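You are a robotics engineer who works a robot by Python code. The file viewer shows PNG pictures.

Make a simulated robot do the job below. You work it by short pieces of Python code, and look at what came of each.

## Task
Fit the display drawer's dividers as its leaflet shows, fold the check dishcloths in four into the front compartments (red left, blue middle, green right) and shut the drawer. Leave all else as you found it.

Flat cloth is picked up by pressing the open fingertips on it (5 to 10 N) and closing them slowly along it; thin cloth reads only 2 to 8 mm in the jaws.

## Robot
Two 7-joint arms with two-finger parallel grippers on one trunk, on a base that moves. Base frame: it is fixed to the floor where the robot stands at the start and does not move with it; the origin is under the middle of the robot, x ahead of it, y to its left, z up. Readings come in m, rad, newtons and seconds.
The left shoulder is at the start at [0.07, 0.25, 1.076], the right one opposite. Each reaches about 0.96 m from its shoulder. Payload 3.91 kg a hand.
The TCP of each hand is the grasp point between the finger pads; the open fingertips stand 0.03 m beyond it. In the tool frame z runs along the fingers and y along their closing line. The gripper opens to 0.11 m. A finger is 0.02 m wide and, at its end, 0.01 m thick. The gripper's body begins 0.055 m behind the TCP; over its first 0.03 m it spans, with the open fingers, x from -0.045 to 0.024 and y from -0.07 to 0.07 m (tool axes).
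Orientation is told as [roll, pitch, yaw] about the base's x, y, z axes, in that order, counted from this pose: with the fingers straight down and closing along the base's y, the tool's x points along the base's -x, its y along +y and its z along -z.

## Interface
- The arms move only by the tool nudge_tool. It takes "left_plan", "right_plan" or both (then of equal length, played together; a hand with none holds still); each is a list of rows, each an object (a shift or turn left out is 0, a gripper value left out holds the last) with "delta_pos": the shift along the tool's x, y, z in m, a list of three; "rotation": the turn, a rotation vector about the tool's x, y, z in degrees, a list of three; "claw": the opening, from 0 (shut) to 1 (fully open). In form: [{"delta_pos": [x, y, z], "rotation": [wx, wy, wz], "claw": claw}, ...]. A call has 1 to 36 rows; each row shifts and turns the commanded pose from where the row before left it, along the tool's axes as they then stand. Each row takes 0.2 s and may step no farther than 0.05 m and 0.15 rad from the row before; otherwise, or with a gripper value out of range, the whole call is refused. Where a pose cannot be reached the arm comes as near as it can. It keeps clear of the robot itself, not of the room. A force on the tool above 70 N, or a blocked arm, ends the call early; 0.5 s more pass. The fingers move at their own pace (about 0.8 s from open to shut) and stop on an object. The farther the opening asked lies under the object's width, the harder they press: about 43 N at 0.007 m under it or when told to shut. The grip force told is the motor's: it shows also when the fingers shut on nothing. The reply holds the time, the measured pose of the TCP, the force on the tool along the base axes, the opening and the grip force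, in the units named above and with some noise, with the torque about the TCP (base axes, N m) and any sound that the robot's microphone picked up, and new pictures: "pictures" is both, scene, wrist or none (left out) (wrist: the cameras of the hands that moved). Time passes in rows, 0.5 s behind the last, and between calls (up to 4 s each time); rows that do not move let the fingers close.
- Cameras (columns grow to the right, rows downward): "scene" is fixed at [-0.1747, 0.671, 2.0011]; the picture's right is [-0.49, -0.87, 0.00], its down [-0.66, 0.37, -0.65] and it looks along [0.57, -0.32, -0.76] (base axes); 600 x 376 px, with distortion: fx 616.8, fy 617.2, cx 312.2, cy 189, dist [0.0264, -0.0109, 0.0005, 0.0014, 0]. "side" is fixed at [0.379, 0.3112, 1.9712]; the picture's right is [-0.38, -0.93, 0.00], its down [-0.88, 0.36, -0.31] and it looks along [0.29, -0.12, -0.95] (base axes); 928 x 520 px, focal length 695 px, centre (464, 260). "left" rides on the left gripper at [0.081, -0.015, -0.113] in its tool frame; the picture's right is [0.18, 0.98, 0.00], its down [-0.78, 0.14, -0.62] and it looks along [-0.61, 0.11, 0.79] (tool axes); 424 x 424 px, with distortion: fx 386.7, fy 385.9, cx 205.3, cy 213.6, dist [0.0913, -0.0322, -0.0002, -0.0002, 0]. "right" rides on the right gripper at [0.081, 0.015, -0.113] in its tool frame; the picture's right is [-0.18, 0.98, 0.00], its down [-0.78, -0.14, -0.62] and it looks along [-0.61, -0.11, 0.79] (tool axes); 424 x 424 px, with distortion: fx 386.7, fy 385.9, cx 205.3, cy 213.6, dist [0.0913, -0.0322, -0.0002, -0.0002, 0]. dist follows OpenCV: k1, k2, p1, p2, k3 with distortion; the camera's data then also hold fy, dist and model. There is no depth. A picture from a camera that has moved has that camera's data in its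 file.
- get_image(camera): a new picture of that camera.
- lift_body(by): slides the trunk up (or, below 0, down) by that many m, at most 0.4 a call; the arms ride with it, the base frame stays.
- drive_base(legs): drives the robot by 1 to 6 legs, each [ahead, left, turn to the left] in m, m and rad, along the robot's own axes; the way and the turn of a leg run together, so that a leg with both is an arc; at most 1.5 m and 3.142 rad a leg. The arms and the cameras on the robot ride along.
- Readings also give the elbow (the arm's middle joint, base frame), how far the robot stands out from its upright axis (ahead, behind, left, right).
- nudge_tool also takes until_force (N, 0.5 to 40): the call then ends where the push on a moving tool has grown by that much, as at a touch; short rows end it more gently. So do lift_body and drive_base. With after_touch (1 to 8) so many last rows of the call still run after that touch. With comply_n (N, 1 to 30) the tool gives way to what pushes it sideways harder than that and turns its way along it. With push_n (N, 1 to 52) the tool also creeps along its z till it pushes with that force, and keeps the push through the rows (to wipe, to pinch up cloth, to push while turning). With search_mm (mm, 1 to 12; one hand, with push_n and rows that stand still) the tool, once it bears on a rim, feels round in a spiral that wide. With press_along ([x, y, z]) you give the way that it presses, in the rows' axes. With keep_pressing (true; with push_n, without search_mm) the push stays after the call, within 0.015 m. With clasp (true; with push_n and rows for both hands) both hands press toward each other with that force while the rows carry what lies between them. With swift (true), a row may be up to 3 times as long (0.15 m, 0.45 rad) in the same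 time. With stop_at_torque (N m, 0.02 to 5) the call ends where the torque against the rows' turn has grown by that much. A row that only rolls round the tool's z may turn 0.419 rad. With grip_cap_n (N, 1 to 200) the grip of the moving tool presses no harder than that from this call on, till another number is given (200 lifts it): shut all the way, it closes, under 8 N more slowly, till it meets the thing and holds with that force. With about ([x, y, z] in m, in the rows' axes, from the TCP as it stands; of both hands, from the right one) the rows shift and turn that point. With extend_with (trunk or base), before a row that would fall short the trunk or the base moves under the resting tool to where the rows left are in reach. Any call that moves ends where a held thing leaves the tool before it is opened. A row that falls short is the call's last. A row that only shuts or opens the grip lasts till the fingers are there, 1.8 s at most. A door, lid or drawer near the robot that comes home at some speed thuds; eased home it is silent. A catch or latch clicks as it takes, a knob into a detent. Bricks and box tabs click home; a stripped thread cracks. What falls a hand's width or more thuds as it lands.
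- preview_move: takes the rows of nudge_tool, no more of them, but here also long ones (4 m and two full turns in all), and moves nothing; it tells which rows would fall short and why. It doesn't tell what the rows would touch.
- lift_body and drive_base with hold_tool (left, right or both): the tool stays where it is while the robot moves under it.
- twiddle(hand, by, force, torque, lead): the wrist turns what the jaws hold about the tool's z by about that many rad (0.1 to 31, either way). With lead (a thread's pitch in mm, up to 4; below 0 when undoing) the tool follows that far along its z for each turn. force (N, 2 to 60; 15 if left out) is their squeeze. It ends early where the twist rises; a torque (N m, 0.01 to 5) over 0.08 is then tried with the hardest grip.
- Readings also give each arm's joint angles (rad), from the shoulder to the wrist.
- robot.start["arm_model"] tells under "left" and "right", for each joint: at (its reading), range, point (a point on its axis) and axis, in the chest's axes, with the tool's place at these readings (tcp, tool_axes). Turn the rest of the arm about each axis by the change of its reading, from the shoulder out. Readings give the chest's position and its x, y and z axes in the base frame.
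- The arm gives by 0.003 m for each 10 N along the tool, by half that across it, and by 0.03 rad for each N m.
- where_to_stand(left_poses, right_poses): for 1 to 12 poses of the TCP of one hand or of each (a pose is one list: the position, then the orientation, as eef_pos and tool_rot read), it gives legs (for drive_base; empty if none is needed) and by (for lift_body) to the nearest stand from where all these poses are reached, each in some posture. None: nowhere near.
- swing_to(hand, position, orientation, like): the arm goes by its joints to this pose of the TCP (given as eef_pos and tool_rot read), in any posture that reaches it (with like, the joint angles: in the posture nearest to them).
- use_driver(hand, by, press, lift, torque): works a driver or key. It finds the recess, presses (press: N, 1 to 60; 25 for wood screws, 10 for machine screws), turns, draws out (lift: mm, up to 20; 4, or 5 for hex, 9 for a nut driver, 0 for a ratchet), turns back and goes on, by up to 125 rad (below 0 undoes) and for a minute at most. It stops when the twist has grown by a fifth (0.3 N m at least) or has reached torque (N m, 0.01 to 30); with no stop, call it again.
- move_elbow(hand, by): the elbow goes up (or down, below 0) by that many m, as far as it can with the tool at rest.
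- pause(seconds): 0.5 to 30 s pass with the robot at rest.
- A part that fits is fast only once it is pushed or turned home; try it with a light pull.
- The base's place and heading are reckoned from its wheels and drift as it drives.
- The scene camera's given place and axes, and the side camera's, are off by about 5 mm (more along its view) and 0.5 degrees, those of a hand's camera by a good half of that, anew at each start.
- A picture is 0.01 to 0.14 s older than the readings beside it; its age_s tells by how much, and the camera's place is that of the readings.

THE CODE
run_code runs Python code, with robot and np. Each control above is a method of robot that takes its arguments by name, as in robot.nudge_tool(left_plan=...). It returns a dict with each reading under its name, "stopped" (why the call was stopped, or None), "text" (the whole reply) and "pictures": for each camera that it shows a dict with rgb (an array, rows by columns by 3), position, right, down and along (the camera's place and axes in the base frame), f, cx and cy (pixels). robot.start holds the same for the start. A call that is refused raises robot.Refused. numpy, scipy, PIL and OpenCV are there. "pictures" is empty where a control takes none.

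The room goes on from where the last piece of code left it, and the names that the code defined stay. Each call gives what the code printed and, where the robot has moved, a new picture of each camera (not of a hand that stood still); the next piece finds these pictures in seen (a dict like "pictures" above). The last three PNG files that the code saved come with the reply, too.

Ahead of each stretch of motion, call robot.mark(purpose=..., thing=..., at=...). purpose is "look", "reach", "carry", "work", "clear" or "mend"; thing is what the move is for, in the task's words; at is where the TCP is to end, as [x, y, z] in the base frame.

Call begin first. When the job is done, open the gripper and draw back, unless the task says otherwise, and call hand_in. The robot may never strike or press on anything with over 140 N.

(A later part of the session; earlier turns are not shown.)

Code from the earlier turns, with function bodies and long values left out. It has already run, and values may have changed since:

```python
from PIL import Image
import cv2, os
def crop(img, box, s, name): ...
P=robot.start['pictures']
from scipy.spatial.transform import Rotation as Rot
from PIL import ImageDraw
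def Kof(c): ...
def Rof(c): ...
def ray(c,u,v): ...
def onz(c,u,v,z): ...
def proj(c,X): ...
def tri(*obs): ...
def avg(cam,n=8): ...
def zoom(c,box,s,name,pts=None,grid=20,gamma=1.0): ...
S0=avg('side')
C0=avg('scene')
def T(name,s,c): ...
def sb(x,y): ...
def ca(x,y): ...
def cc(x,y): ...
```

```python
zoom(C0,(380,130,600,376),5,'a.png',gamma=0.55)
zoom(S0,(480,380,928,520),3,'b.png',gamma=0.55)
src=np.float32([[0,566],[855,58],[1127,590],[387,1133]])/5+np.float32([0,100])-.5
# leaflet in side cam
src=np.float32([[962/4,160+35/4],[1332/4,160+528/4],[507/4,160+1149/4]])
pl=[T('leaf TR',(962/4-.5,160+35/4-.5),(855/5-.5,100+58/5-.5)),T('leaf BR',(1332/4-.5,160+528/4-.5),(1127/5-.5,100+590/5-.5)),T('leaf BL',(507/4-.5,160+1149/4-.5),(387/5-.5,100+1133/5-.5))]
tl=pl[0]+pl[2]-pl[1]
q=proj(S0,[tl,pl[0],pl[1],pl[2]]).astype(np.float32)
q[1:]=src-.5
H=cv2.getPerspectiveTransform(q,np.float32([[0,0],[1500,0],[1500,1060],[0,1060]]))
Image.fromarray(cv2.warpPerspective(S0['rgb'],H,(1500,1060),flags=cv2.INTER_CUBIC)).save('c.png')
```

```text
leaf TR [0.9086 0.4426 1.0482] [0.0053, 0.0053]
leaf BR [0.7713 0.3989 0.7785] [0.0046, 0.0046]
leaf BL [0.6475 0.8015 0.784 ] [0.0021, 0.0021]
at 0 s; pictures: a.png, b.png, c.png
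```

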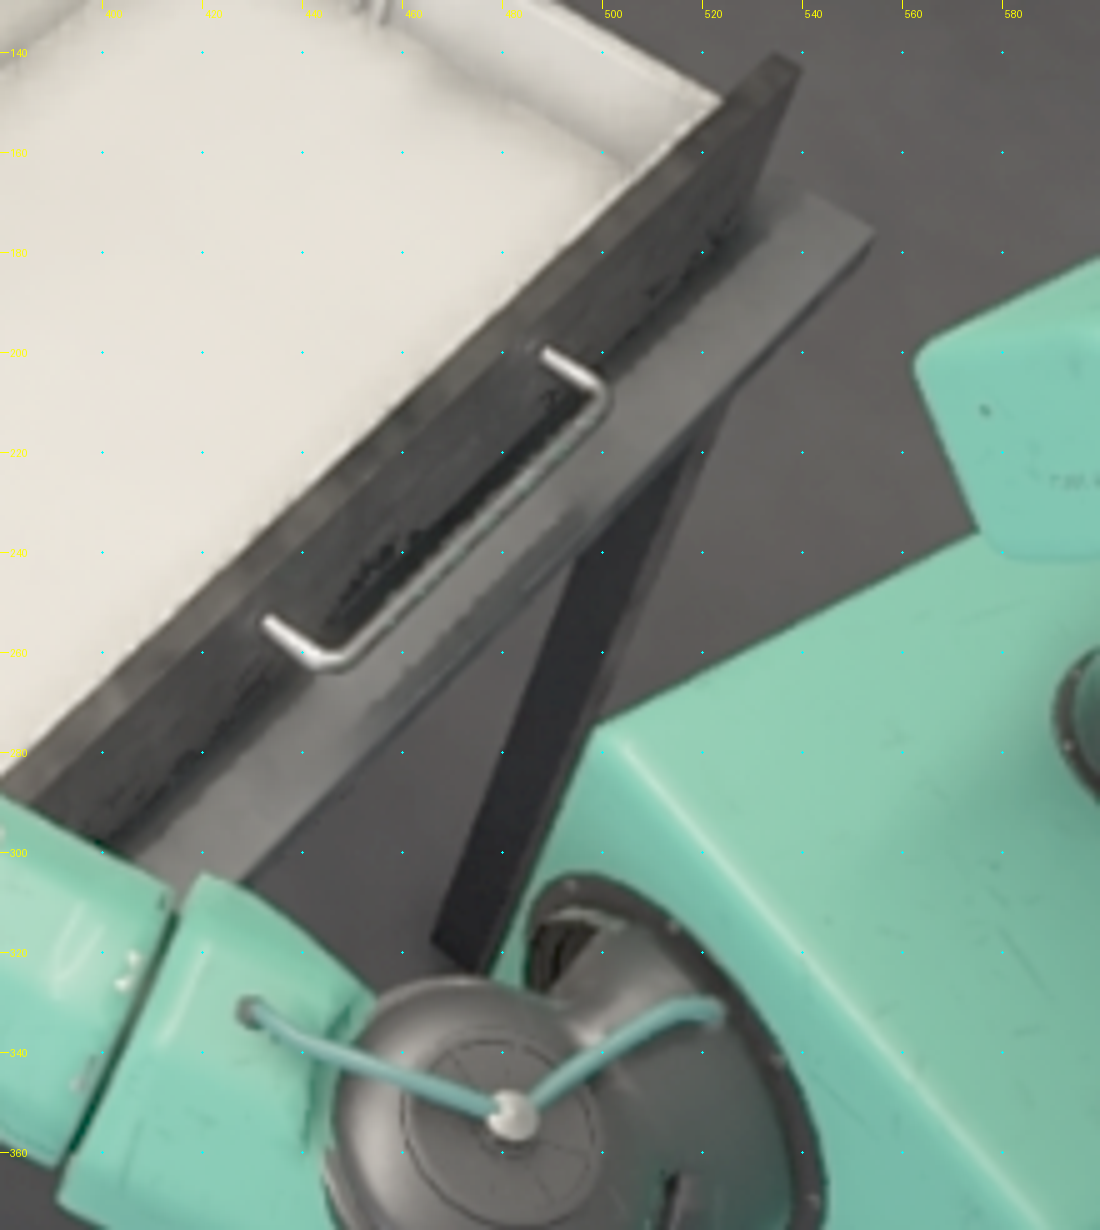

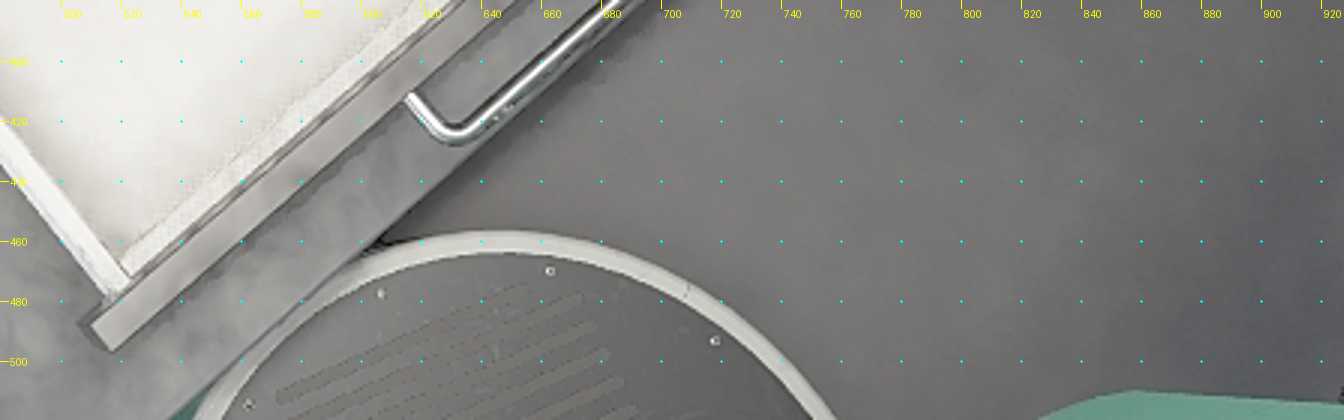

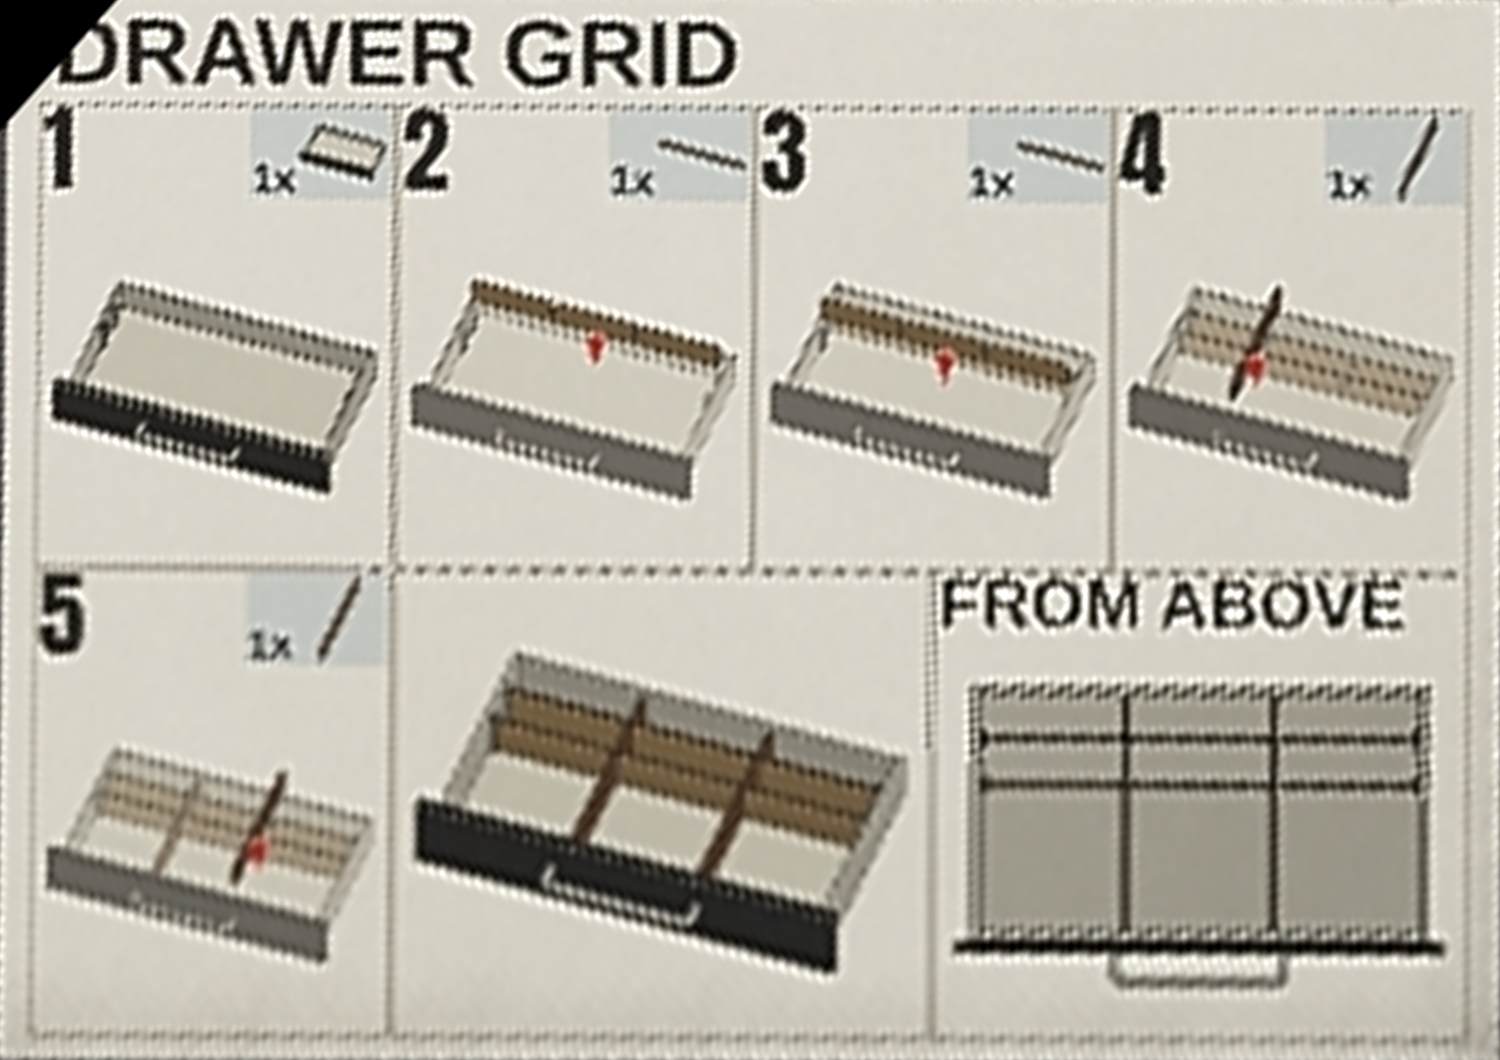

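```python
R0=np.diag([-1.,1,-1])
def Rtool(rpy): return Rot.from_euler('xyz',rpy).as_matrix()@R0
def pose(r,h): return np.array(r[h+'_eef_pos'],float), Rtool(r[h+'_tool_rot'])
st=robot.start
def fingerpts(r,h):
    p,R=pose(r,h); w=r[h+'_gripper_width']/2
    return np.array([p+R@np.array([x,s*(w+t),0.03]) for s in(1,-1) for t in (0,0.01) for x in (0.01,-0.01)])
F=fingerpts(st,'right'); Fl=fingerpts(st,'left')
zoom(S0,(700,110,850,200),9,'a.png',pts=proj(S0,F),grid=10,gamma=.7)
zoom(C0,(455,45,555,120),13,'b.png',pts=proj(C0,F),grid=10,gamma=.7)
zoom(C0,(305,115,365,175),13,'c.png',pts=proj(C0,Fl),grid=10,gamma=.7)
print(proj(S0,F),proj(C0,F),proj(C0,Fl))
print(onz(C0,380+465/5,130+975/5,0),onz(C0,380+432/5,130+940/5,0))
print(T('table corner',(620+1213/6-.5,80+1114/6-.5),(380+875/5-.5,130+231/5-.5)))
for z in (0.2,0.3,0.35,0.4):
    pts=np.array([onz(S0,480+x/3,380+y/3,z)[:2] for x,y in [(195,418),(300,292),(400,244),(500,231),(600,244),(700,283),(780,345),(835,415)]])
    A=np.c_[2*pts,np.ones(len(pts))]; s=np.linalg.lstsq(A,(pts**2).sum(1),rcond=None)[0]
    print(z,s[:2],np.sqrt(s[2]+s[0]**2+s[1]**2))
```

```text
[[734.5923 186.7658]
 [728.2548 175.6874]
 [728.8092 189.0231]
 [722.4962 177.9206]
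 [797.4492 162.2313]
 [790.8502 151.4133]
 [803.0852 160.0314]
 [796.4632 149.2366]] [[476.7451 102.2472]
 [471.5412  97.5024]
 [473.4752 103.592 ]
 [468.2861  98.8276]
 [511.9221  87.7807]
 [506.5646  83.2454]
 [515.0442  86.4968]
 [509.6736  81.9798]] [[292.7983 182.7343]
 [288.7001 177.0763]
 [288.925  184.3368]
 [284.8489 178.653 ]
 [334.3074 165.5616]
 [329.9802 160.1767]
 [337.978  164.0432]
 [333.6312 158.6821]]
[ 0.4856 -0.3584  0.    ] [ 0.5192 -0.3554  0.    ]
table corner [ 0.4905 -0.4542  0.7425] [0.003, 0.003]
[ 0.4905 -0.4542  0.7425]
0.2 [-0.0004 -0.0198] 0.29962099581089674
0.3 [ 0.021  -0.0011] 0.2827047245930277
0.35 [0.0317 0.0082] 0.27424658898409326
0.4 [0.0424 0.0176] 0.26578845337515866
at 0 s; pictures: a.png, b.png, c.png
```

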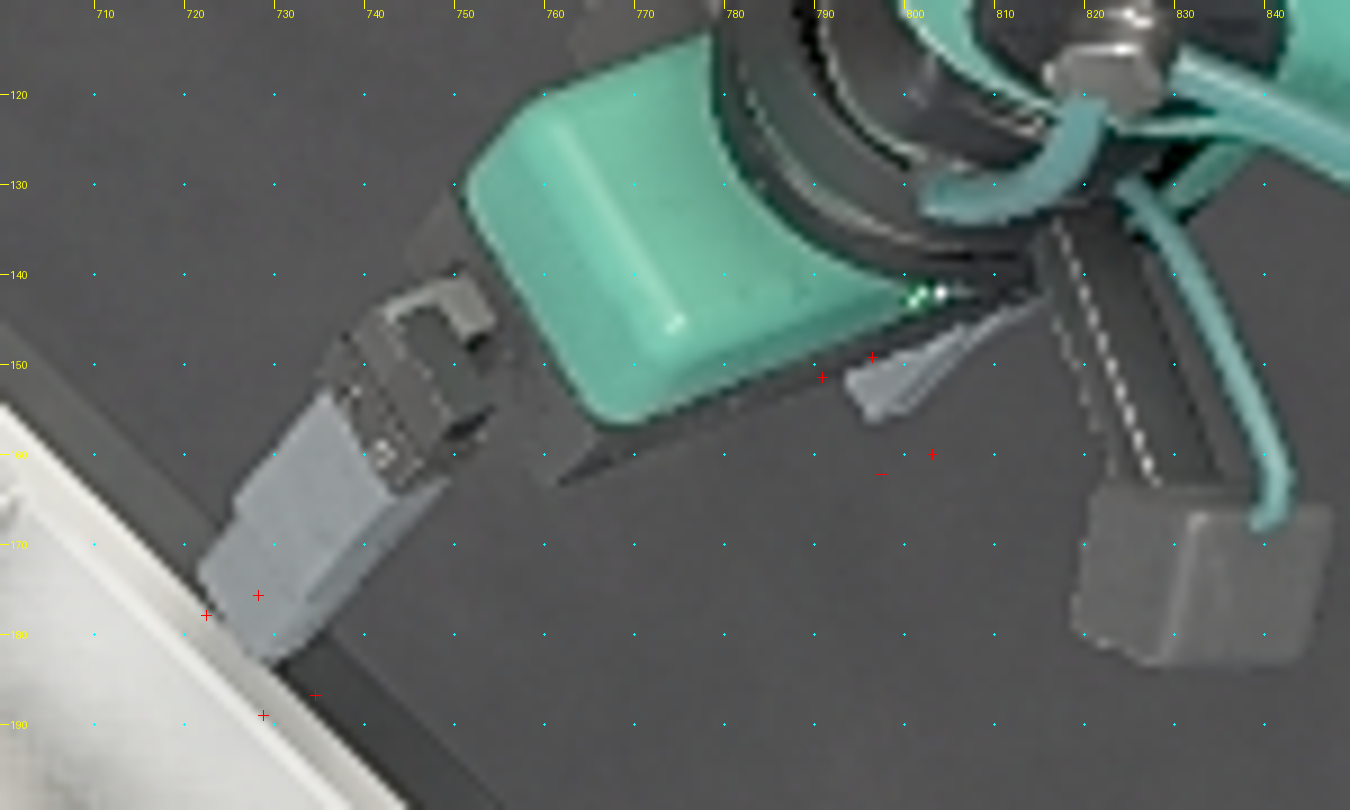

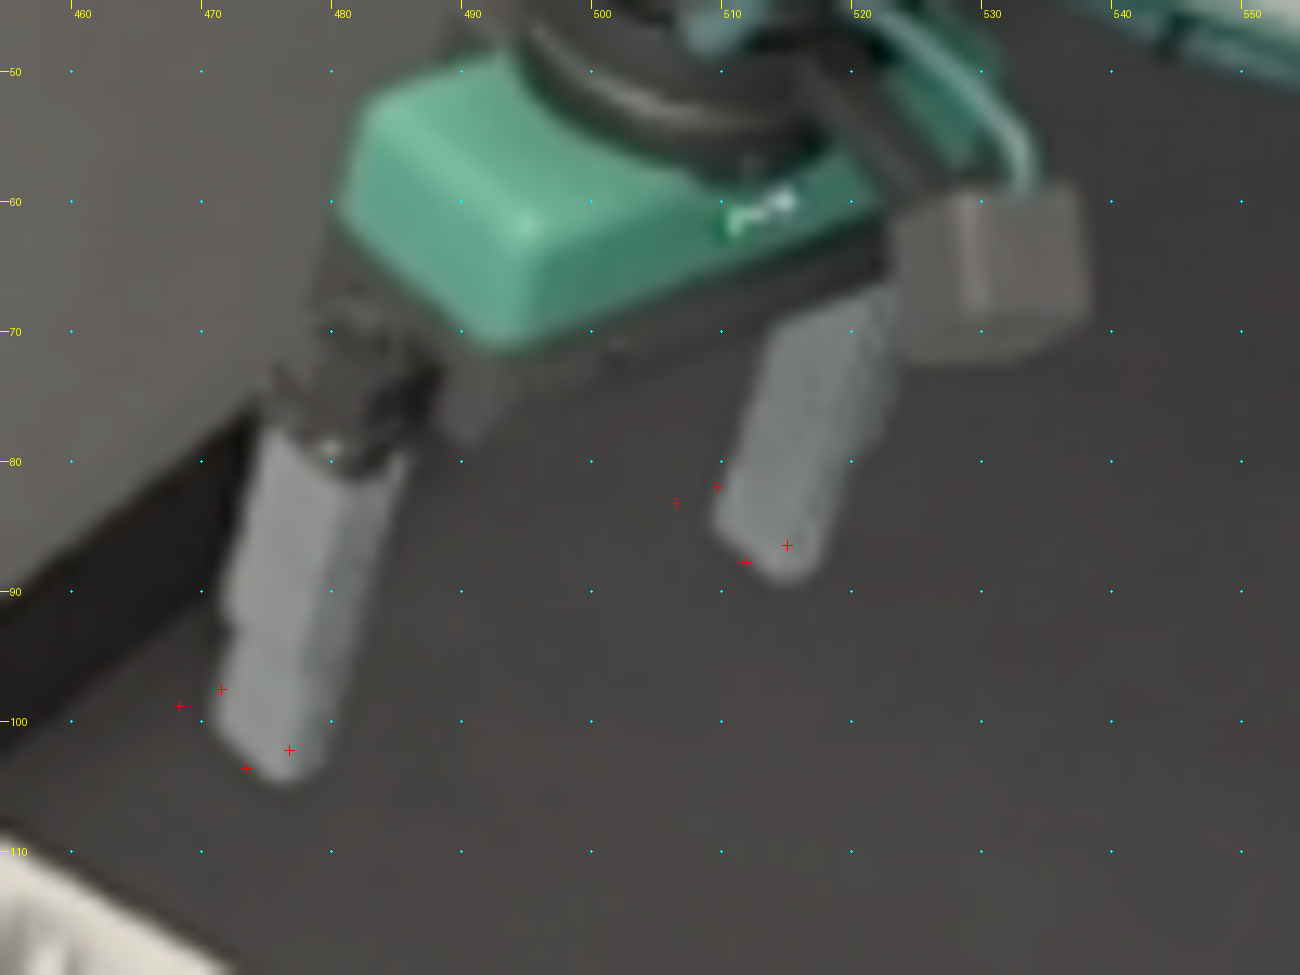

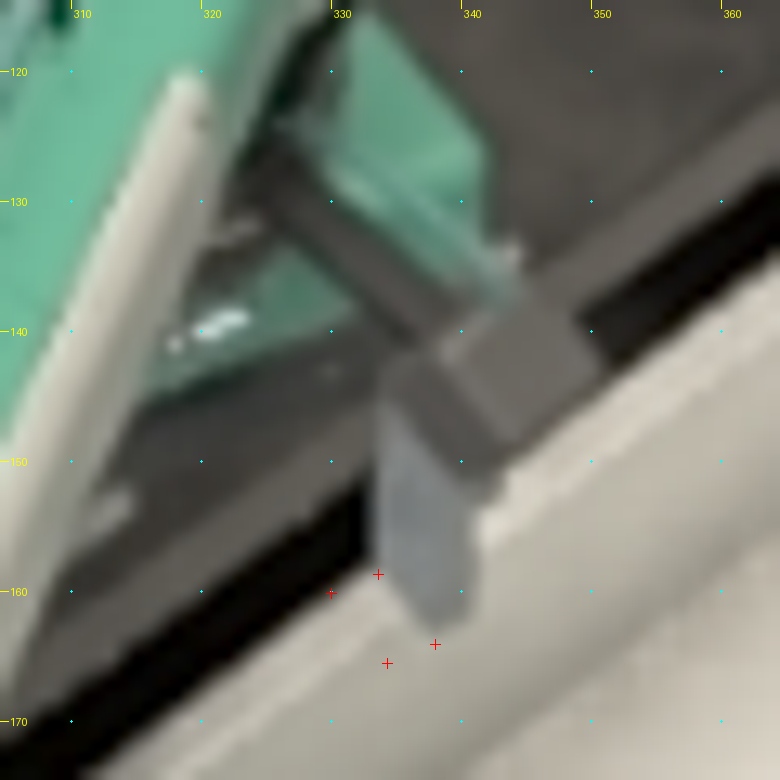

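```python
TH=np.radians(17.2)
def Rz(a): return Rot.from_euler('z',a).as_matrix()
def W(u,v,z): return Rz(TH)@np.array([u,v,z],float)
def UV(X): return np.array(X,float)@Rz(TH)
def rpy(R): return Rot.from_matrix(R@R0.T).as_euler('xyz')
def Ry(yaw_deg): return Rz(TH+np.radians(yaw_deg))@R0
def P6(p,R): return [float(a) for a in list(p)+list(rpy(R))]
for nm,L,Rr in [('L1',[P6(W(.927,.04,.975),Ry(90))],[P6(W(.927,-.43,.975),Ry(-90))]),
             ('L2',[P6(W(1.015,.04,.975),Ry(90))],[P6(W(1.015,-.43,.975),Ry(-90))]),
             ('L2+slot',[P6(W(1.015,.04,.975),Ry(90)),P6(W(.615,.04,.84),Ry(90))],[P6(W(1.015,-.43,.975),Ry(-90)),P6(W(.615,-.43,.84),Ry(-90))]),
             ('D2 L',[P6(W(1.064,-.17,.975),Ry(90))],None),
             ('L2 L',[P6(W(1.015,-.196,.975),Ry(90))],None),
             ('D2 R',None,[P6(W(1.064,-.17,.975),Ry(-90))])]:
    kw={}
    if L: kw['left_poses']=L
    if Rr: kw['right_poses']=Rr
    try:
        r=robot.where_to_stand(**kw); print(nm, r['text'])
    except Exception as e: print(nm,'ERR',e)
def row(p0,Ra,p1,Rb,claw=None):
    d={'delta_pos':[float(a) for a in Ra.T@(np.array(p1)-p0)],'rotation':[float(a) for a in np.degrees(Rot.from_matrix(Ra.T@Rb).as_rotvec())]}
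    if claw is not None: d['claw']=float(claw)
    return d
p,R=pose(st,'left')
for z in (0.6,0.75,0.9):
    Rb=Rz(np.radians(-90))@R0
    rows=[row(p,R,[0.4,0,z],Rb)]+[row(np.array([0.4,0,z]),Rb,[0.38,0,z],Rb)]*20
    r=robot.preview_move(left_plan=rows); print(z,r['text'][:1500])
```

```text
L1 legs: [[0.3, 0.0, 0.0], [0.0, 0.0, 0.262]]
by: 0.1
L2 legs: [[0.375, 0.0, 0.0], [0.0, 0.0, 0.262]]
by: 0.1
L2+slot legs: [[0.375, 0.0, 0.0], [0.0, 0.0, 0.262]]
by: 0.2
D2 L legs: [[0.3, 0.0, 0.0], [0.0, 0.0, -0.524]]
by: 0.1
L2 L legs: [[0.3, 0.0, 0.0], [0.0, 0.0, -0.262]]
by: 0.1
D2 R legs: [[0.3, 0.15, 0.0], [0.0, 0.0, 0.524]]
by: 0.1
0.6 left hand would fall short: row 21 (row 21: the arm would meet the robot's body; short by 0.013 m and 0.0 rad; no clear posture reaches the last pose from here; it does with the base -0.071 m ahead and 0.071 to the left; with extend_with the robot looks for a place from which the rows are in reach)
0.75 left hand would fall short: row 12, 13, 14, 15, 16, 17, 18, 19, 20, 21 (row 12: the arm would meet the robot's body; short by 0.013 m and 0.0 rad; no clear posture reaches the last pose from here; it does with the base -0.071 m ahead and 0.071 to the left and the trunk moved by 0.15; with extend_with the robot looks for a place from which the rows are in reach)
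0.9 left hand would fall short: row 10, 11, 12, 13, 14, 15, 16, 17, 18, 19, 20, 21 (row 10: the arm would meet the robot's body; short by 0.004 m and 0.0 rad; no clear posture reaches the last pose from here; it does with the base -0.071 m ahead and 0.071 to the left and the trunk moved by 0.3; with extend_with the robot looks for a place from which the rows are in reach)
at 0 s; pictures: scene, side
```

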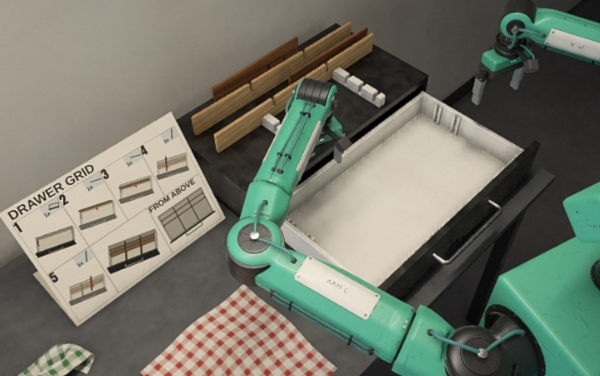

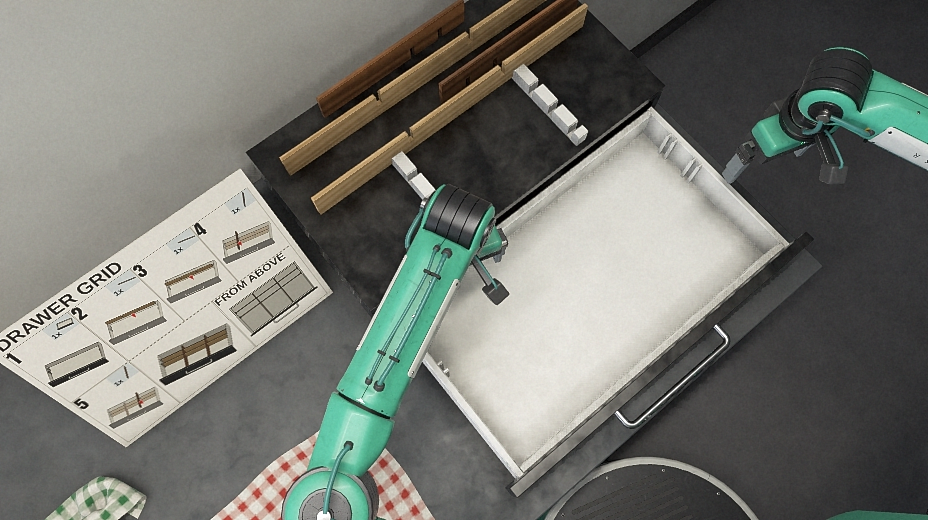

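```python
import re
def firstshort(txt):
    m=re.search(r'\(row (\d+): ([^;]*);',txt); return (int(m.group(1)),m.group(2)) if m else None
p,R=pose(st,'left')
for z in (0.55,0.6,0.63,0.66,0.69,0.72):
    Rb=Rz(np.radians(-90))@R0
    rows=[row(p,R,[0.3,0,z],Rb)]+[row(np.array([0.3,0,z]),Rb,[0.288,0,z],Rb)]*34
    r=robot.preview_move(left_plan=rows); f=firstshort(r['text']); print(z,f, None if not f else 0.3-0.012*(f[0]-1))
# chest corner
for z in (1.12,1.16,1.2): print(z,onz(C0,498,275,z),onz(C0,563,201,z+.1),onz(S0,858,510,z),onz(S0,858,510,z+.1))
for pz in [(0.5,0,0.8),(1.3,0.3,0.9),(1.5,0.3,0.9)]:
    try: print(pz,robot.where_to_stand(left_poses=[P6(np.array(pz),Ry(0))])['text'])
    except Exception as e: print(e)
```

```text
0.55 (26, "the arm would meet the robot's body") 0.0
0.6 (26, "the arm would meet the robot's body") 0.0
0.63 (26, "the arm would meet the robot's body") 0.0
0.66 (11, "the arm would meet the robot's body") 0.18
0.69 (11, "the arm would meet the robot's body") 0.18
0.72 (11, "the arm would meet the robot's body") 0.18
1.12 [0.169 0.122 1.12 ] [ 0.1894 -0.002   1.22  ] [ 0.185 -0.1    1.12 ] [ 0.2078 -0.0517  1.22  ]
1.16 [0.1534 0.147  1.16  ] [0.1707 0.0325 1.26  ] [ 0.1941 -0.0807  1.16  ] [ 0.2169 -0.0324  1.26  ]
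1.2 [0.1378 0.1719 1.2   ] [0.1521 0.067  1.3   ] [ 0.2032 -0.0614  1.2   ] [ 0.226  -0.0131  1.3   ]
(0.5, 0, 0.8) legs: []
by: 0.0
(1.3, 0.3, 0.9) legs: [[0.975, -0.525, 0.0]]
by: 0.0
(1.5, 0.3, 0.9) legs: [[0.975, -0.525, 0.0], [0.0, 0.0, -0.262]]
by: 0.0
at 0 s; pictures: scene, side
```

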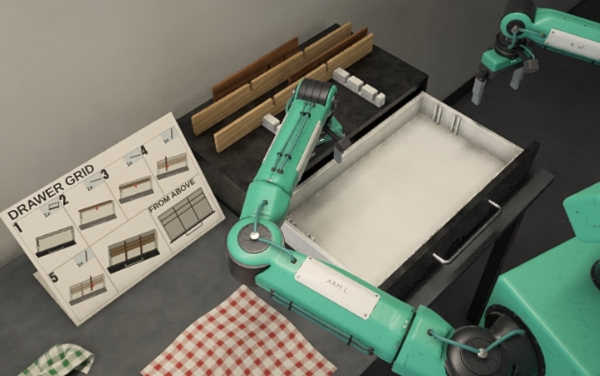

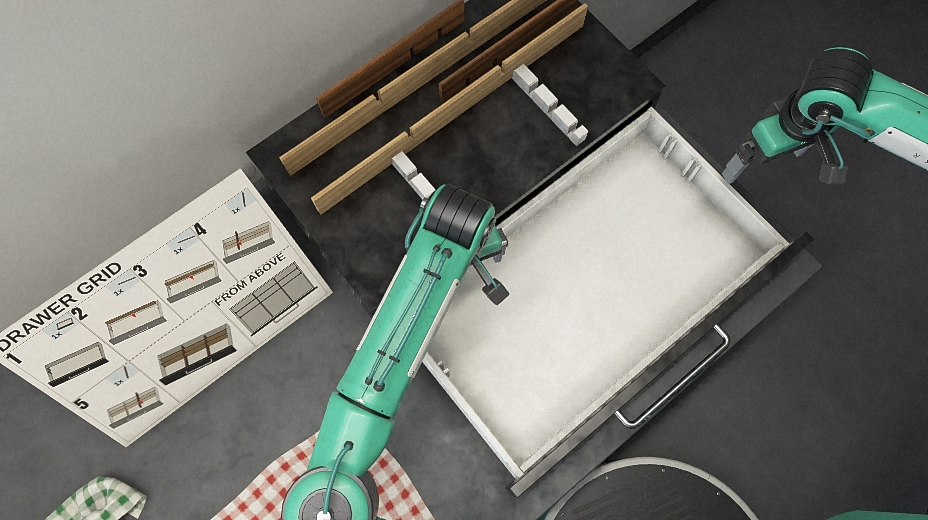

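```python
from scipy.optimize import least_squares
def sa6(x,y): return (620+x/6-.5,80+y/6-.5)
def sb6(x,y): return (400+x/6-.5,300+y/6-.5)
def c5(x,y): return (380+x/5-.5,130+y/5-.5)
def adj(c,d):
    c=dict(c); Rm=Rof(c)@Rot.from_rotvec(d[3:6]).as_matrix().T
    c['position']=np.array(c['position'])+d[:3]; c['right'],c['down'],c['along']=Rm; return c
init=dict(th=np.radians(17.2),zc=.9,zd=.96,zt=.75,zw=.855,zf=.775,zp=.88,
 L1u=.927,L1l=.096,L1r=-.488,L2u=1.015,L2l=.096,L2r=-.488,D1u=.968,D1l=-.19,D1r=-.51,D2u=1.064,D2l=-.01,D2r=-.33,
 cu0=.75,cu1=1.08,cvl=.13,cvr=-.53,ub=.735,uf=.42,vl=.1,vr=-.49,pu=.385,pvl=.13,pvr=-.53,tu=.334,tv=-.58,
 n1=-.1,n2=-.29)
names=list(init)
obs=[ # (u,v,z) names, side px, scene px
 (('L1u','L1l','zd'),sb(231,640),ca(222,629)),
 (('L1u','L1l','zc'),sb(258,686),ca(241,714)),
 (('L1u','L1r','zd'),sb(1113,20),ca(1018,121)),
 (('L1u','L1r','zc'),sb(1102,82),ca(1014,205)),
 (('L2u','L2l','zd'),sb(130,511),ca(109,543)),
 (('L2u','L2l','zc'),sb(161,561),ca(131,628)),
 (('L2u','L2r','zd'),None,ca(907,65)),
 (('D2u','D2l','zd'),sb(248,321),ca(215,394)),
 (('D2u','D2l','zc'),sb(270,377),None),
 (('D2u','D2r','zd'),None,ca(640,141)),
 (('D2u','D2r','zc'),sb(716,66),None),
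 (('D1u','D1l','zd'),sb(640,272),ca(594,336)),
 (('D1u','D1r','zd'),None,ca(990,92)),
 (('cu0','cvr','zc'),sb(1361,273),ca(1292,328)),
 (('cu1','cvl','zc'),sb(19,488),None),
 (('cu1','cvr','zc'),None,ca(829,66)),
 (('ub','vr','zf'),sa6(132,316),ca(1250,517)),
 (('ub','vr','zw'),sa6(184,205),None),
 (('uf','vr','zw'),sa6(958,979),None),
 (('uf','vl','zw'),sb6(718,1003),None),
 (('pu','pvr','zp'),sa6(1163,955),c5(802,70)),
 (('pu','pvl','zp'),sb6(703,1182),None),
 (('tu','tv','zt'),sa6(1213,1114),c5(875,231)),
]
gobs=[(F[2],(728.2,183.6),(476.0,105.0)),(F[3],(721.2,173.2),(470.6,100.3)),(F[4],(796.5,156.8),(514.6,89.5)),(F[5],None,(509.2,85.0)),(Fl[4],None,(337.3,163.8))]
def res(x):
    q=dict(zip(names,x[12:])); S=adj(S0,x[:6]);C=adj(C0,x[6:12]); r=[]
    for (a,b,c_),s,cp in obs:
        X=Rz(q['th'])@np.array([q[a],q[b],q[c_]])
        if s: r+=list((proj(S,X)[0]-s)/.6)
        if cp: r+=list((proj(C,X)[0]-cp)/.5)
    for X,s,cp in gobs:
        if s: r+=list((proj(S,X)[0]-s)/2.5)
        if cp: r+=list((proj(C,X)[0]-cp)/1.8)
    for o in (0,6): r+=list(x[o:o+3]/.005)+list(x[o+3:o+6]/np.radians(.4))
    r+=list((x[12:]-np.array(list(init.values())))/.1)
    return np.array(r)
sol=least_squares(res,np.r_[np.zeros(12),list(init.values())])
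cov=np.linalg.inv(sol.jac.T@sol.jac); sd=np.sqrt(np.diag(cov))
print(sol.cost, sol.x[:12]); G=dict(zip(names,sol.x[12:]))
for n,s in zip(names,sd[12:]): print(n,round(G[n],4),round(s,4),end=' | ')
print(np.degrees(G['th'])); print(np.round(sol.fun[:90],1))
dS,dC=sol.x[:6].copy(),sol.x[6:12].copy(); S1=adj(S0,dS); C1=adj(C0,dC); TH=G['th']
```

```text
26.327014448117776 [-0.0005 -0.0009 -0.0022  0.0029  0.0023 -0.0068 -0.0044  0.0026 -0.0016 -0.0023 -0.0031  0.0062]
th 0.2854 0.0042 | zc 0.9181 0.0064 | zd 0.974 0.0061 | zt 0.7761 0.0077 | zw 0.8711 0.0086 | zf 0.8048 0.0081 | zp 0.8978 0.0067 | L1u 0.926 0.0046 | L1l 0.1112 0.0036 | L1r -0.4622 0.0059 | L2u 1.0134 0.0051 | L2l 0.1106 0.0036 | L2r -0.462 0.0061 | D1u 0.9618 0.0048 | D1l -0.1674 0.0045 | D1r -0.4756 0.0062 | D2u 1.0661 0.0054 | D2l 0.0039 0.0039 | D2r -0.3024 0.0052 | cu0 0.7456 0.0037 | cu1 1.095 0.0057 | cvl 0.1441 0.0037 | cvr -0.4898 0.0061 | ub 0.7326 0.0041 | uf 0.4205 0.0027 | vl 0.111 0.0036 | vr -0.4598 0.0066 | pu 0.3913 0.0025 | pvl 0.1428 0.0035 | pvr -0.4921 0.0061 | tu 0.3407 0.0028 | tv -0.5437 0.0066 | n1 -0.1 0.1 | n2 -0.29 0.1 | 16.353212164345024
[ 1.3  0.6  1.1  1.5 -0.8 -1.  -1.   0.4  1.2 -2.1  0.8  1.6 -1.9 -0.  -0.6  0.9  1.2  1.   1.   0.3 -0.7  0.  -1.2 -0.7 -0.9 -1.5 -0.1 -0.5 -0.6
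 -0.2 -0.5 -0.8  0.6 -0.1  0.6  1.6 -0.2  1.1  0.8 -0.8 -0.8 -1.4 -0.5  0.8  0.2 -0.9 -0.4 -0.6  1.1  0.4 -0.4 -0.3 -0.1  0.   0.1  0.6  0.6  0.1
 -0.3 -0.4  0.1  0.  -0.1  0.  -0.  -0.   0.3 -0.  -0.3  0.1 -0.1  0.3  0.  -0.1  0.1 -0.   0.2 -0.1  0.   0.   0.  -0.1  0.  -0.1 -0.3  1.2 -0.1
 -0.2 -0.4  0.4]
at 0 s; pictures: none, as the robot has not moved
```

```python
def segs_model(G):
    s=[]
    ub,uf,vl,vr,zw,zf=[G[k] for k in('ub','uf','vl','vr','zw','zf')]
    for z in (zw,zf):
        s+=[((ub,vl,z),(ub,vr,z)),((uf,vl,z),(uf,vr,z)),((ub,vl,z),(uf,vl,z)),((ub,vr,z),(uf,vr,z))]
    for u in(ub,uf):
        for v in(vl,vr): s.append(((u,v,zw),(u,v,zf)))
    s+=[((G['cu0'],G['cvl'],G['zc']),(G['cu0'],G['cvr'],G['zc']))]
    s+=[((G['tu'],G['tv'],G['zt']),(1.0,G['tv'],G['zt']))]
    return s
def overlay(c,segs,name,s=3,box=None,gamma=1.0,col=(255,0,0),world=False,grid=20):
    h,w=c['rgb'].shape[:2]; box=box or (0,0,w,h)
    zoom(c,box,s,name,grid=grid,gamma=gamma); im=Image.open(name); d=ImageDraw.Draw(im)
    for a,b in segs:
        X=np.linspace(a,b,80) if world else np.linspace(W(*a),W(*b),80)
        Y=(X-c['position'])@Rof(c).T; ok=(Y[:,2]>0.02)&(np.hypot(Y[:,0],Y[:,1])<0.95*Y[:,2])
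        if ok.sum()<2: continue
        p=(proj(c,X[ok])-np.array(box[:2])+.5)*s; d.line([tuple(q) for q in p],fill=col)
    im.save(name)
Lw0=avg('left',6); Rw0=avg('right',6)
overlay(Lw0,segs_model(G),'a.png',box=(0,0,424,300)); overlay(Rw0,segs_model(G),'b.png',box=(140,0,424,280),s=4.5)
```

```text
at 0 s; pictures: a.png, b.png
```

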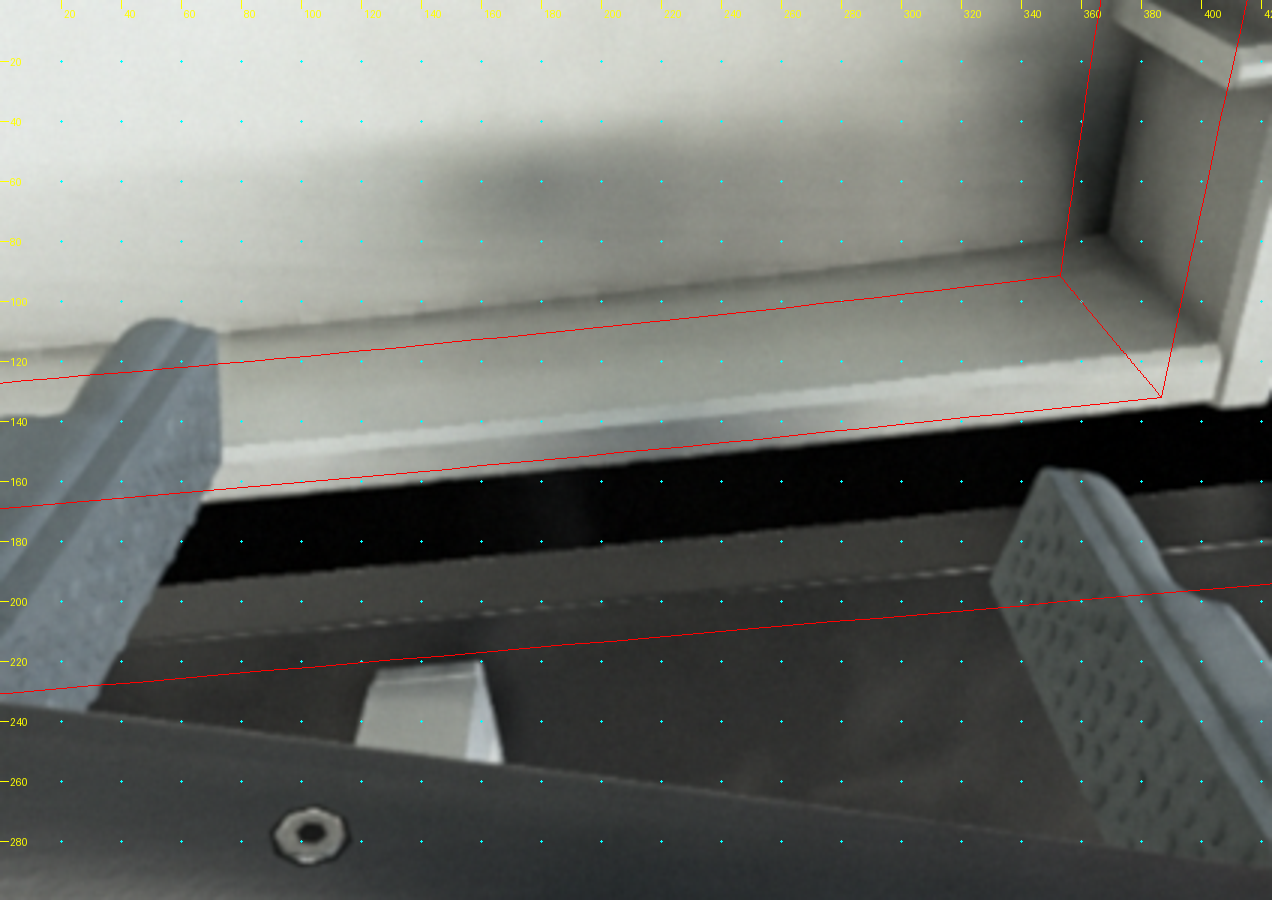

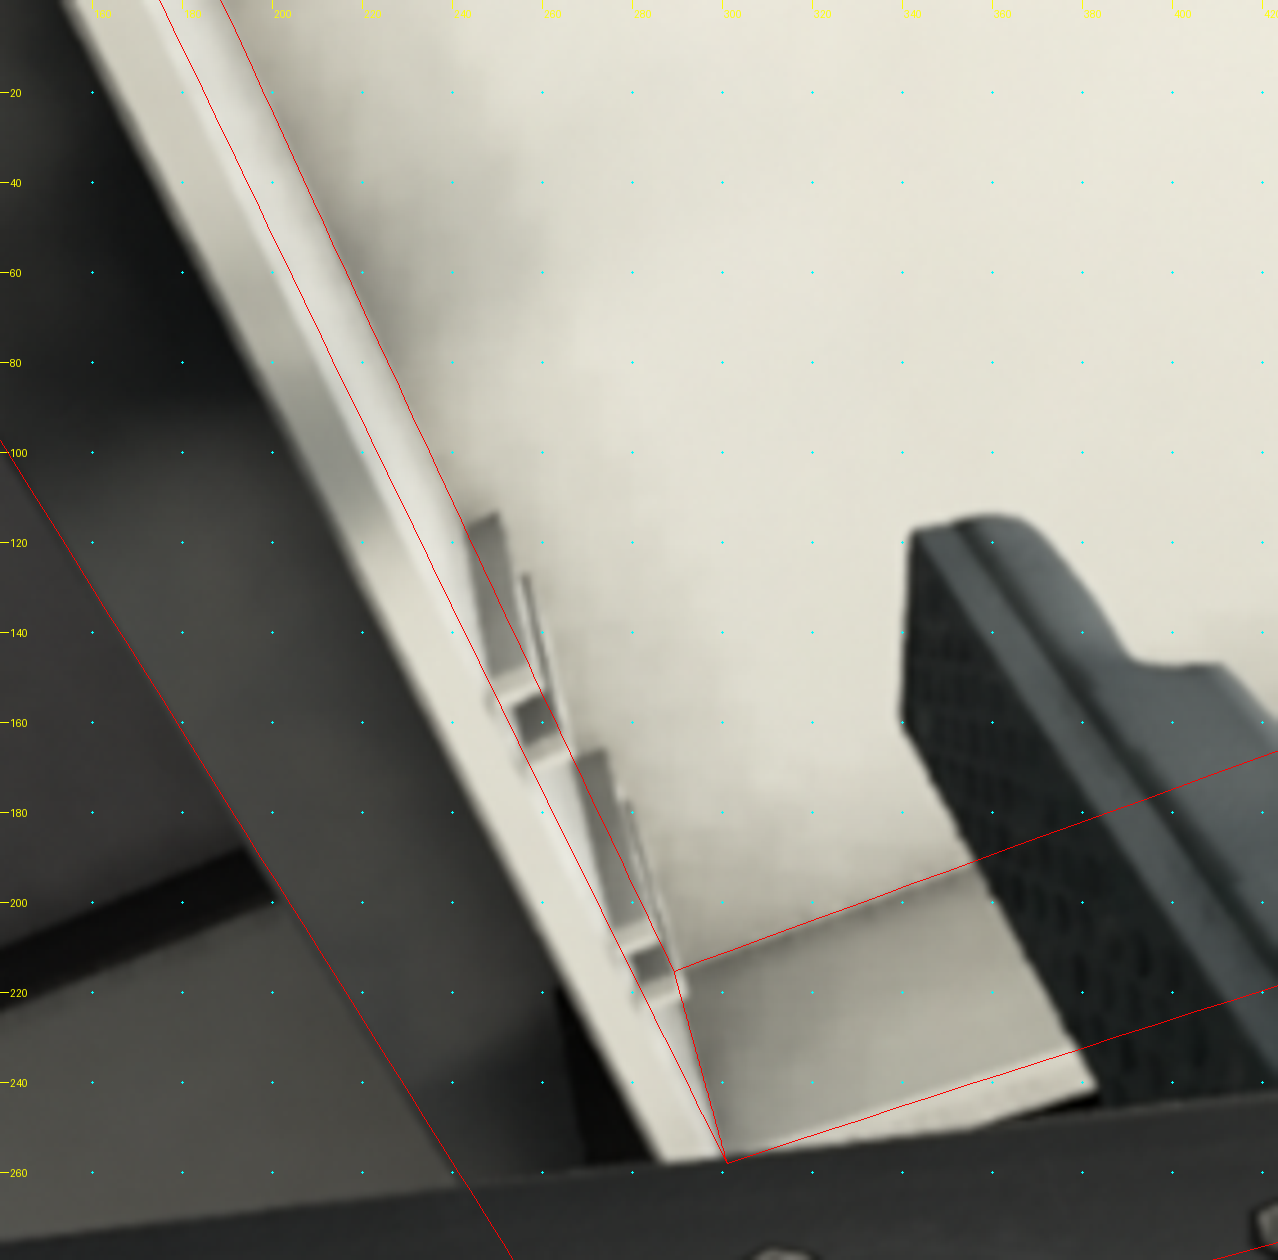

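```python
def fit(init,cams,pobs,lobs,gobs=(),prior=None,quiet=False):
    # cams: name->(cam,sig_pos,sig_rot_deg); pobs: (cam,(u,v,z) exprs,px,sig); lobs:(cam,A,B,px,sig)
    names=list(init); cn=list(cams); nc=6*len(cn); x0=np.r_[np.zeros(nc),list(init.values())]
    comp={}
    def ev(t,q):
        o=[]
        for e in t:
            if isinstance(e,str):
                if e not in comp: comp[e]=compile(e,'e','eval')
                o.append(eval(comp[e],{},q))
            else: o.append(e)
        return Rz(q['th'])@np.array(o)
    def res(x):
        q=dict(zip(names,x[nc:])); cs={n:adj(cams[n][0],x[6*i:6*i+6]) for i,n in enumerate(cn)}; r=[]
        for c,t,px,s in pobs: r+=list((proj(cs[c],ev(t,q))[0]-px)/s)
        for c,A,B,px,s in lobs:
            o,d=ray(cs[c],*px); n=np.cross(ev(A,q)-o,ev(B,q)-o); r.append(n@d/np.linalg.norm(n)*cs[c]['f']/s)
        for c,X,px,s in gobs: r+=list((proj(cs[c],X)[0]-px)/s)
        for i,n in enumerate(cn): r+=list(x[6*i:6*i+3]/cams[n][1])+list(x[6*i+3:6*i+6]/np.radians(cams[n][2]))
        r+=[(x[nc+i]-init[n])/((prior or {}).get(n,.1)) for i,n in enumerate(names)]
        return np.array(r)
    sol=least_squares(res,x0,loss='soft_l1',f_scale=2.); sd=np.sqrt(np.diag(np.linalg.inv(sol.jac.T@sol.jac)))
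    G=dict(zip(names,sol.x[nc:])); D={n:sol.x[6*i:6*i+6] for i,n in enumerate(cn)}
    if not quiet:
        print('cost',sol.cost,'th',np.degrees(G['th'])); print(' | '.join(f'{n} {G[n]:.4f}({s*1000:.1f})' for n,s in zip(names,sd[nc:])))
        for n in cn: print(n,D[n])
        print('big',[(i,round(v,1)) for i,v in enumerate(sol.fun) if abs(v)>2.5])
    return G,D
pobs=[]
for t,s,c_ in obs:
    if s: pobs.append(('S',t,s,.7))
    if c_: pobs.append(('C',t,c_,.6))
pobs+=[('L0',('ub','vl','zf'),(368.5,77.8),1.),('L0',('ub','vl','zw'),(405.8,114.5),1.),('R0',('ub','vr','zw'),(301,257.3),1.)]
bw=(('ub',0,'zw'),('ub',1,'zw')); bf=(('ub',0,'zf'),('ub',1,'zf')); cf=(('cu0',0,'zc'),('cu0',1,'zc')); rw=((0,'vr','zw'),(1,'vr','zw')); te=((0,'tv','zt'),(1,'tv','zt'))
lobs=[('L0',*bf,(0,116.3),1),('L0',*bf,(73,110.3),1),('L0',*bw,(74,149.3),1),('L0',*cf,(50,213),1),('L0',*cf,(423,180.3),1),
      ('R0',*rw,(171.5,0),1),('R0',*te,(200,197.5),1.5),('R0',*bw,(377.5,231.5),1),('R0',*bf,(355,192),2)]
gob=[]
for X,s,cp in gobs:
    if s: gob.append(('S',X,s,3))
    if cp: gob.append(('C',X,cp,2.2))
cams={'S':(S0,.005,.45),'C':(C0,.005,.45),'L0':(Lw0,.004,.35),'R0':(Rw0,.004,.35)}
ini={k:v for k,v in G.items() if k not in('n1','n2')}
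G,D=fit(ini,cams,pobs,lobs,gob); TH=G['th']; S1=adj(S0,D['S']); C1=adj(C0,D['C'])
def onu(c,px,u):
    o,r=ray(c,*px); o=UV(o); r=UV(r); return o+r*(u-o[0])/r[0]
def onv(c,px,v):
    o,r=ray(c,*px); o=UV(o); r=UV(r); return o+r*(v-o[1])/r[1]
def onzz(c,px,z): return UV(onz(c,*px,z))
print('ribs floor',[onzz(S1,sa6(*p),G['zf']) for p in [(232,432),(240,445),(262,468),(272,478),(367,572),(378,582),(404,604),(417,613)]])
R1=adj(Rw0,D['R0'])
print('ribs tops',[onv(R1,(140+x/4.5-.5,y/4.5-.5),G['vr']+.008) for x,y in [(499,513),(527,668),(545,690),(560,737),(606,750),(645,922),(672,975)]])
zoom(S1,(360,10,520,150),8,'a.png',grid=10,gamma=.7)
```

```text
cost 21.216857617612476 th 16.614191091888923
th 0.2900(3.5) | zc 0.9194(4.3) | zd 0.9754(4.2) | zt 0.7782(6.3) | zw 0.8722(4.1) | zf 0.8077(4.7) | zp 0.9006(5.9) | L1u 0.9222(3.6) | L1l 0.1098(3.0) | L1r -0.4627(4.4) | L2u 1.0095(4.1) | L2l 0.1092(3.1) | L2r -0.4629(5.0) | D1u 0.9579(3.9) | D1l -0.1683(3.5) | D1r -0.4763(5.1) | D2u 1.0618(4.3) | D2l 0.0028(3.2) | D2r -0.3029(4.0) | cu0 0.7419(3.3) | cu1 1.0907(4.6) | cvl 0.1426(3.3) | cvr -0.4906(4.5) | ub 0.7286(3.0) | uf 0.4173(2.5) | vl 0.1102(3.0) | vr -0.4604(3.8) | pu 0.3883(2.3) | pvl 0.1417(3.1) | pvr -0.4921(5.2) | tu 0.3373(2.6) | tv -0.5446(5.2)
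S [-0.002  -0.     -0.0016  0.0018  0.0045 -0.0029]
C [-0.0046  0.0024 -0.0008 -0.0042 -0.0006  0.0091]
L0 [ 0.0064 -0.0036  0.0012 -0.0038 -0.0014  0.0006]
R0 [-0.0005  0.0026 -0.0001  0.0026  0.0004 -0.0023]
big []
ribs floor [array([ 0.6795, -0.4563,  0.8077]), array([ 0.6747, -0.4552,  0.8077]), array([ 0.6648, -0.455 ,  0.8077]), array([ 0.6604, -0.455 ,  0.8077]), array([ 0.6195, -0.4555,  0.8077]), array([ 0.615 , -0.4558,  0.8077]), array([ 0.6048, -0.4568,  0.8077]), array([ 0.6002, -0.4578,  0.8077])]
ribs tops [array([ 0.6046, -0.4524,  0.8002]), array([ 0.5998, -0.4524,  0.8736]), array([ 0.611 , -0.4524,  0.8633]), array([ 0.6148, -0.4524,  0.8739]), array([ 0.6636, -0.4524,  0.8061]), array([ 0.6545, -0.4524,  0.8807]), array([ 0.6699, -0.4524,  0.8793])]
at 0 s; pictures: a.png
```

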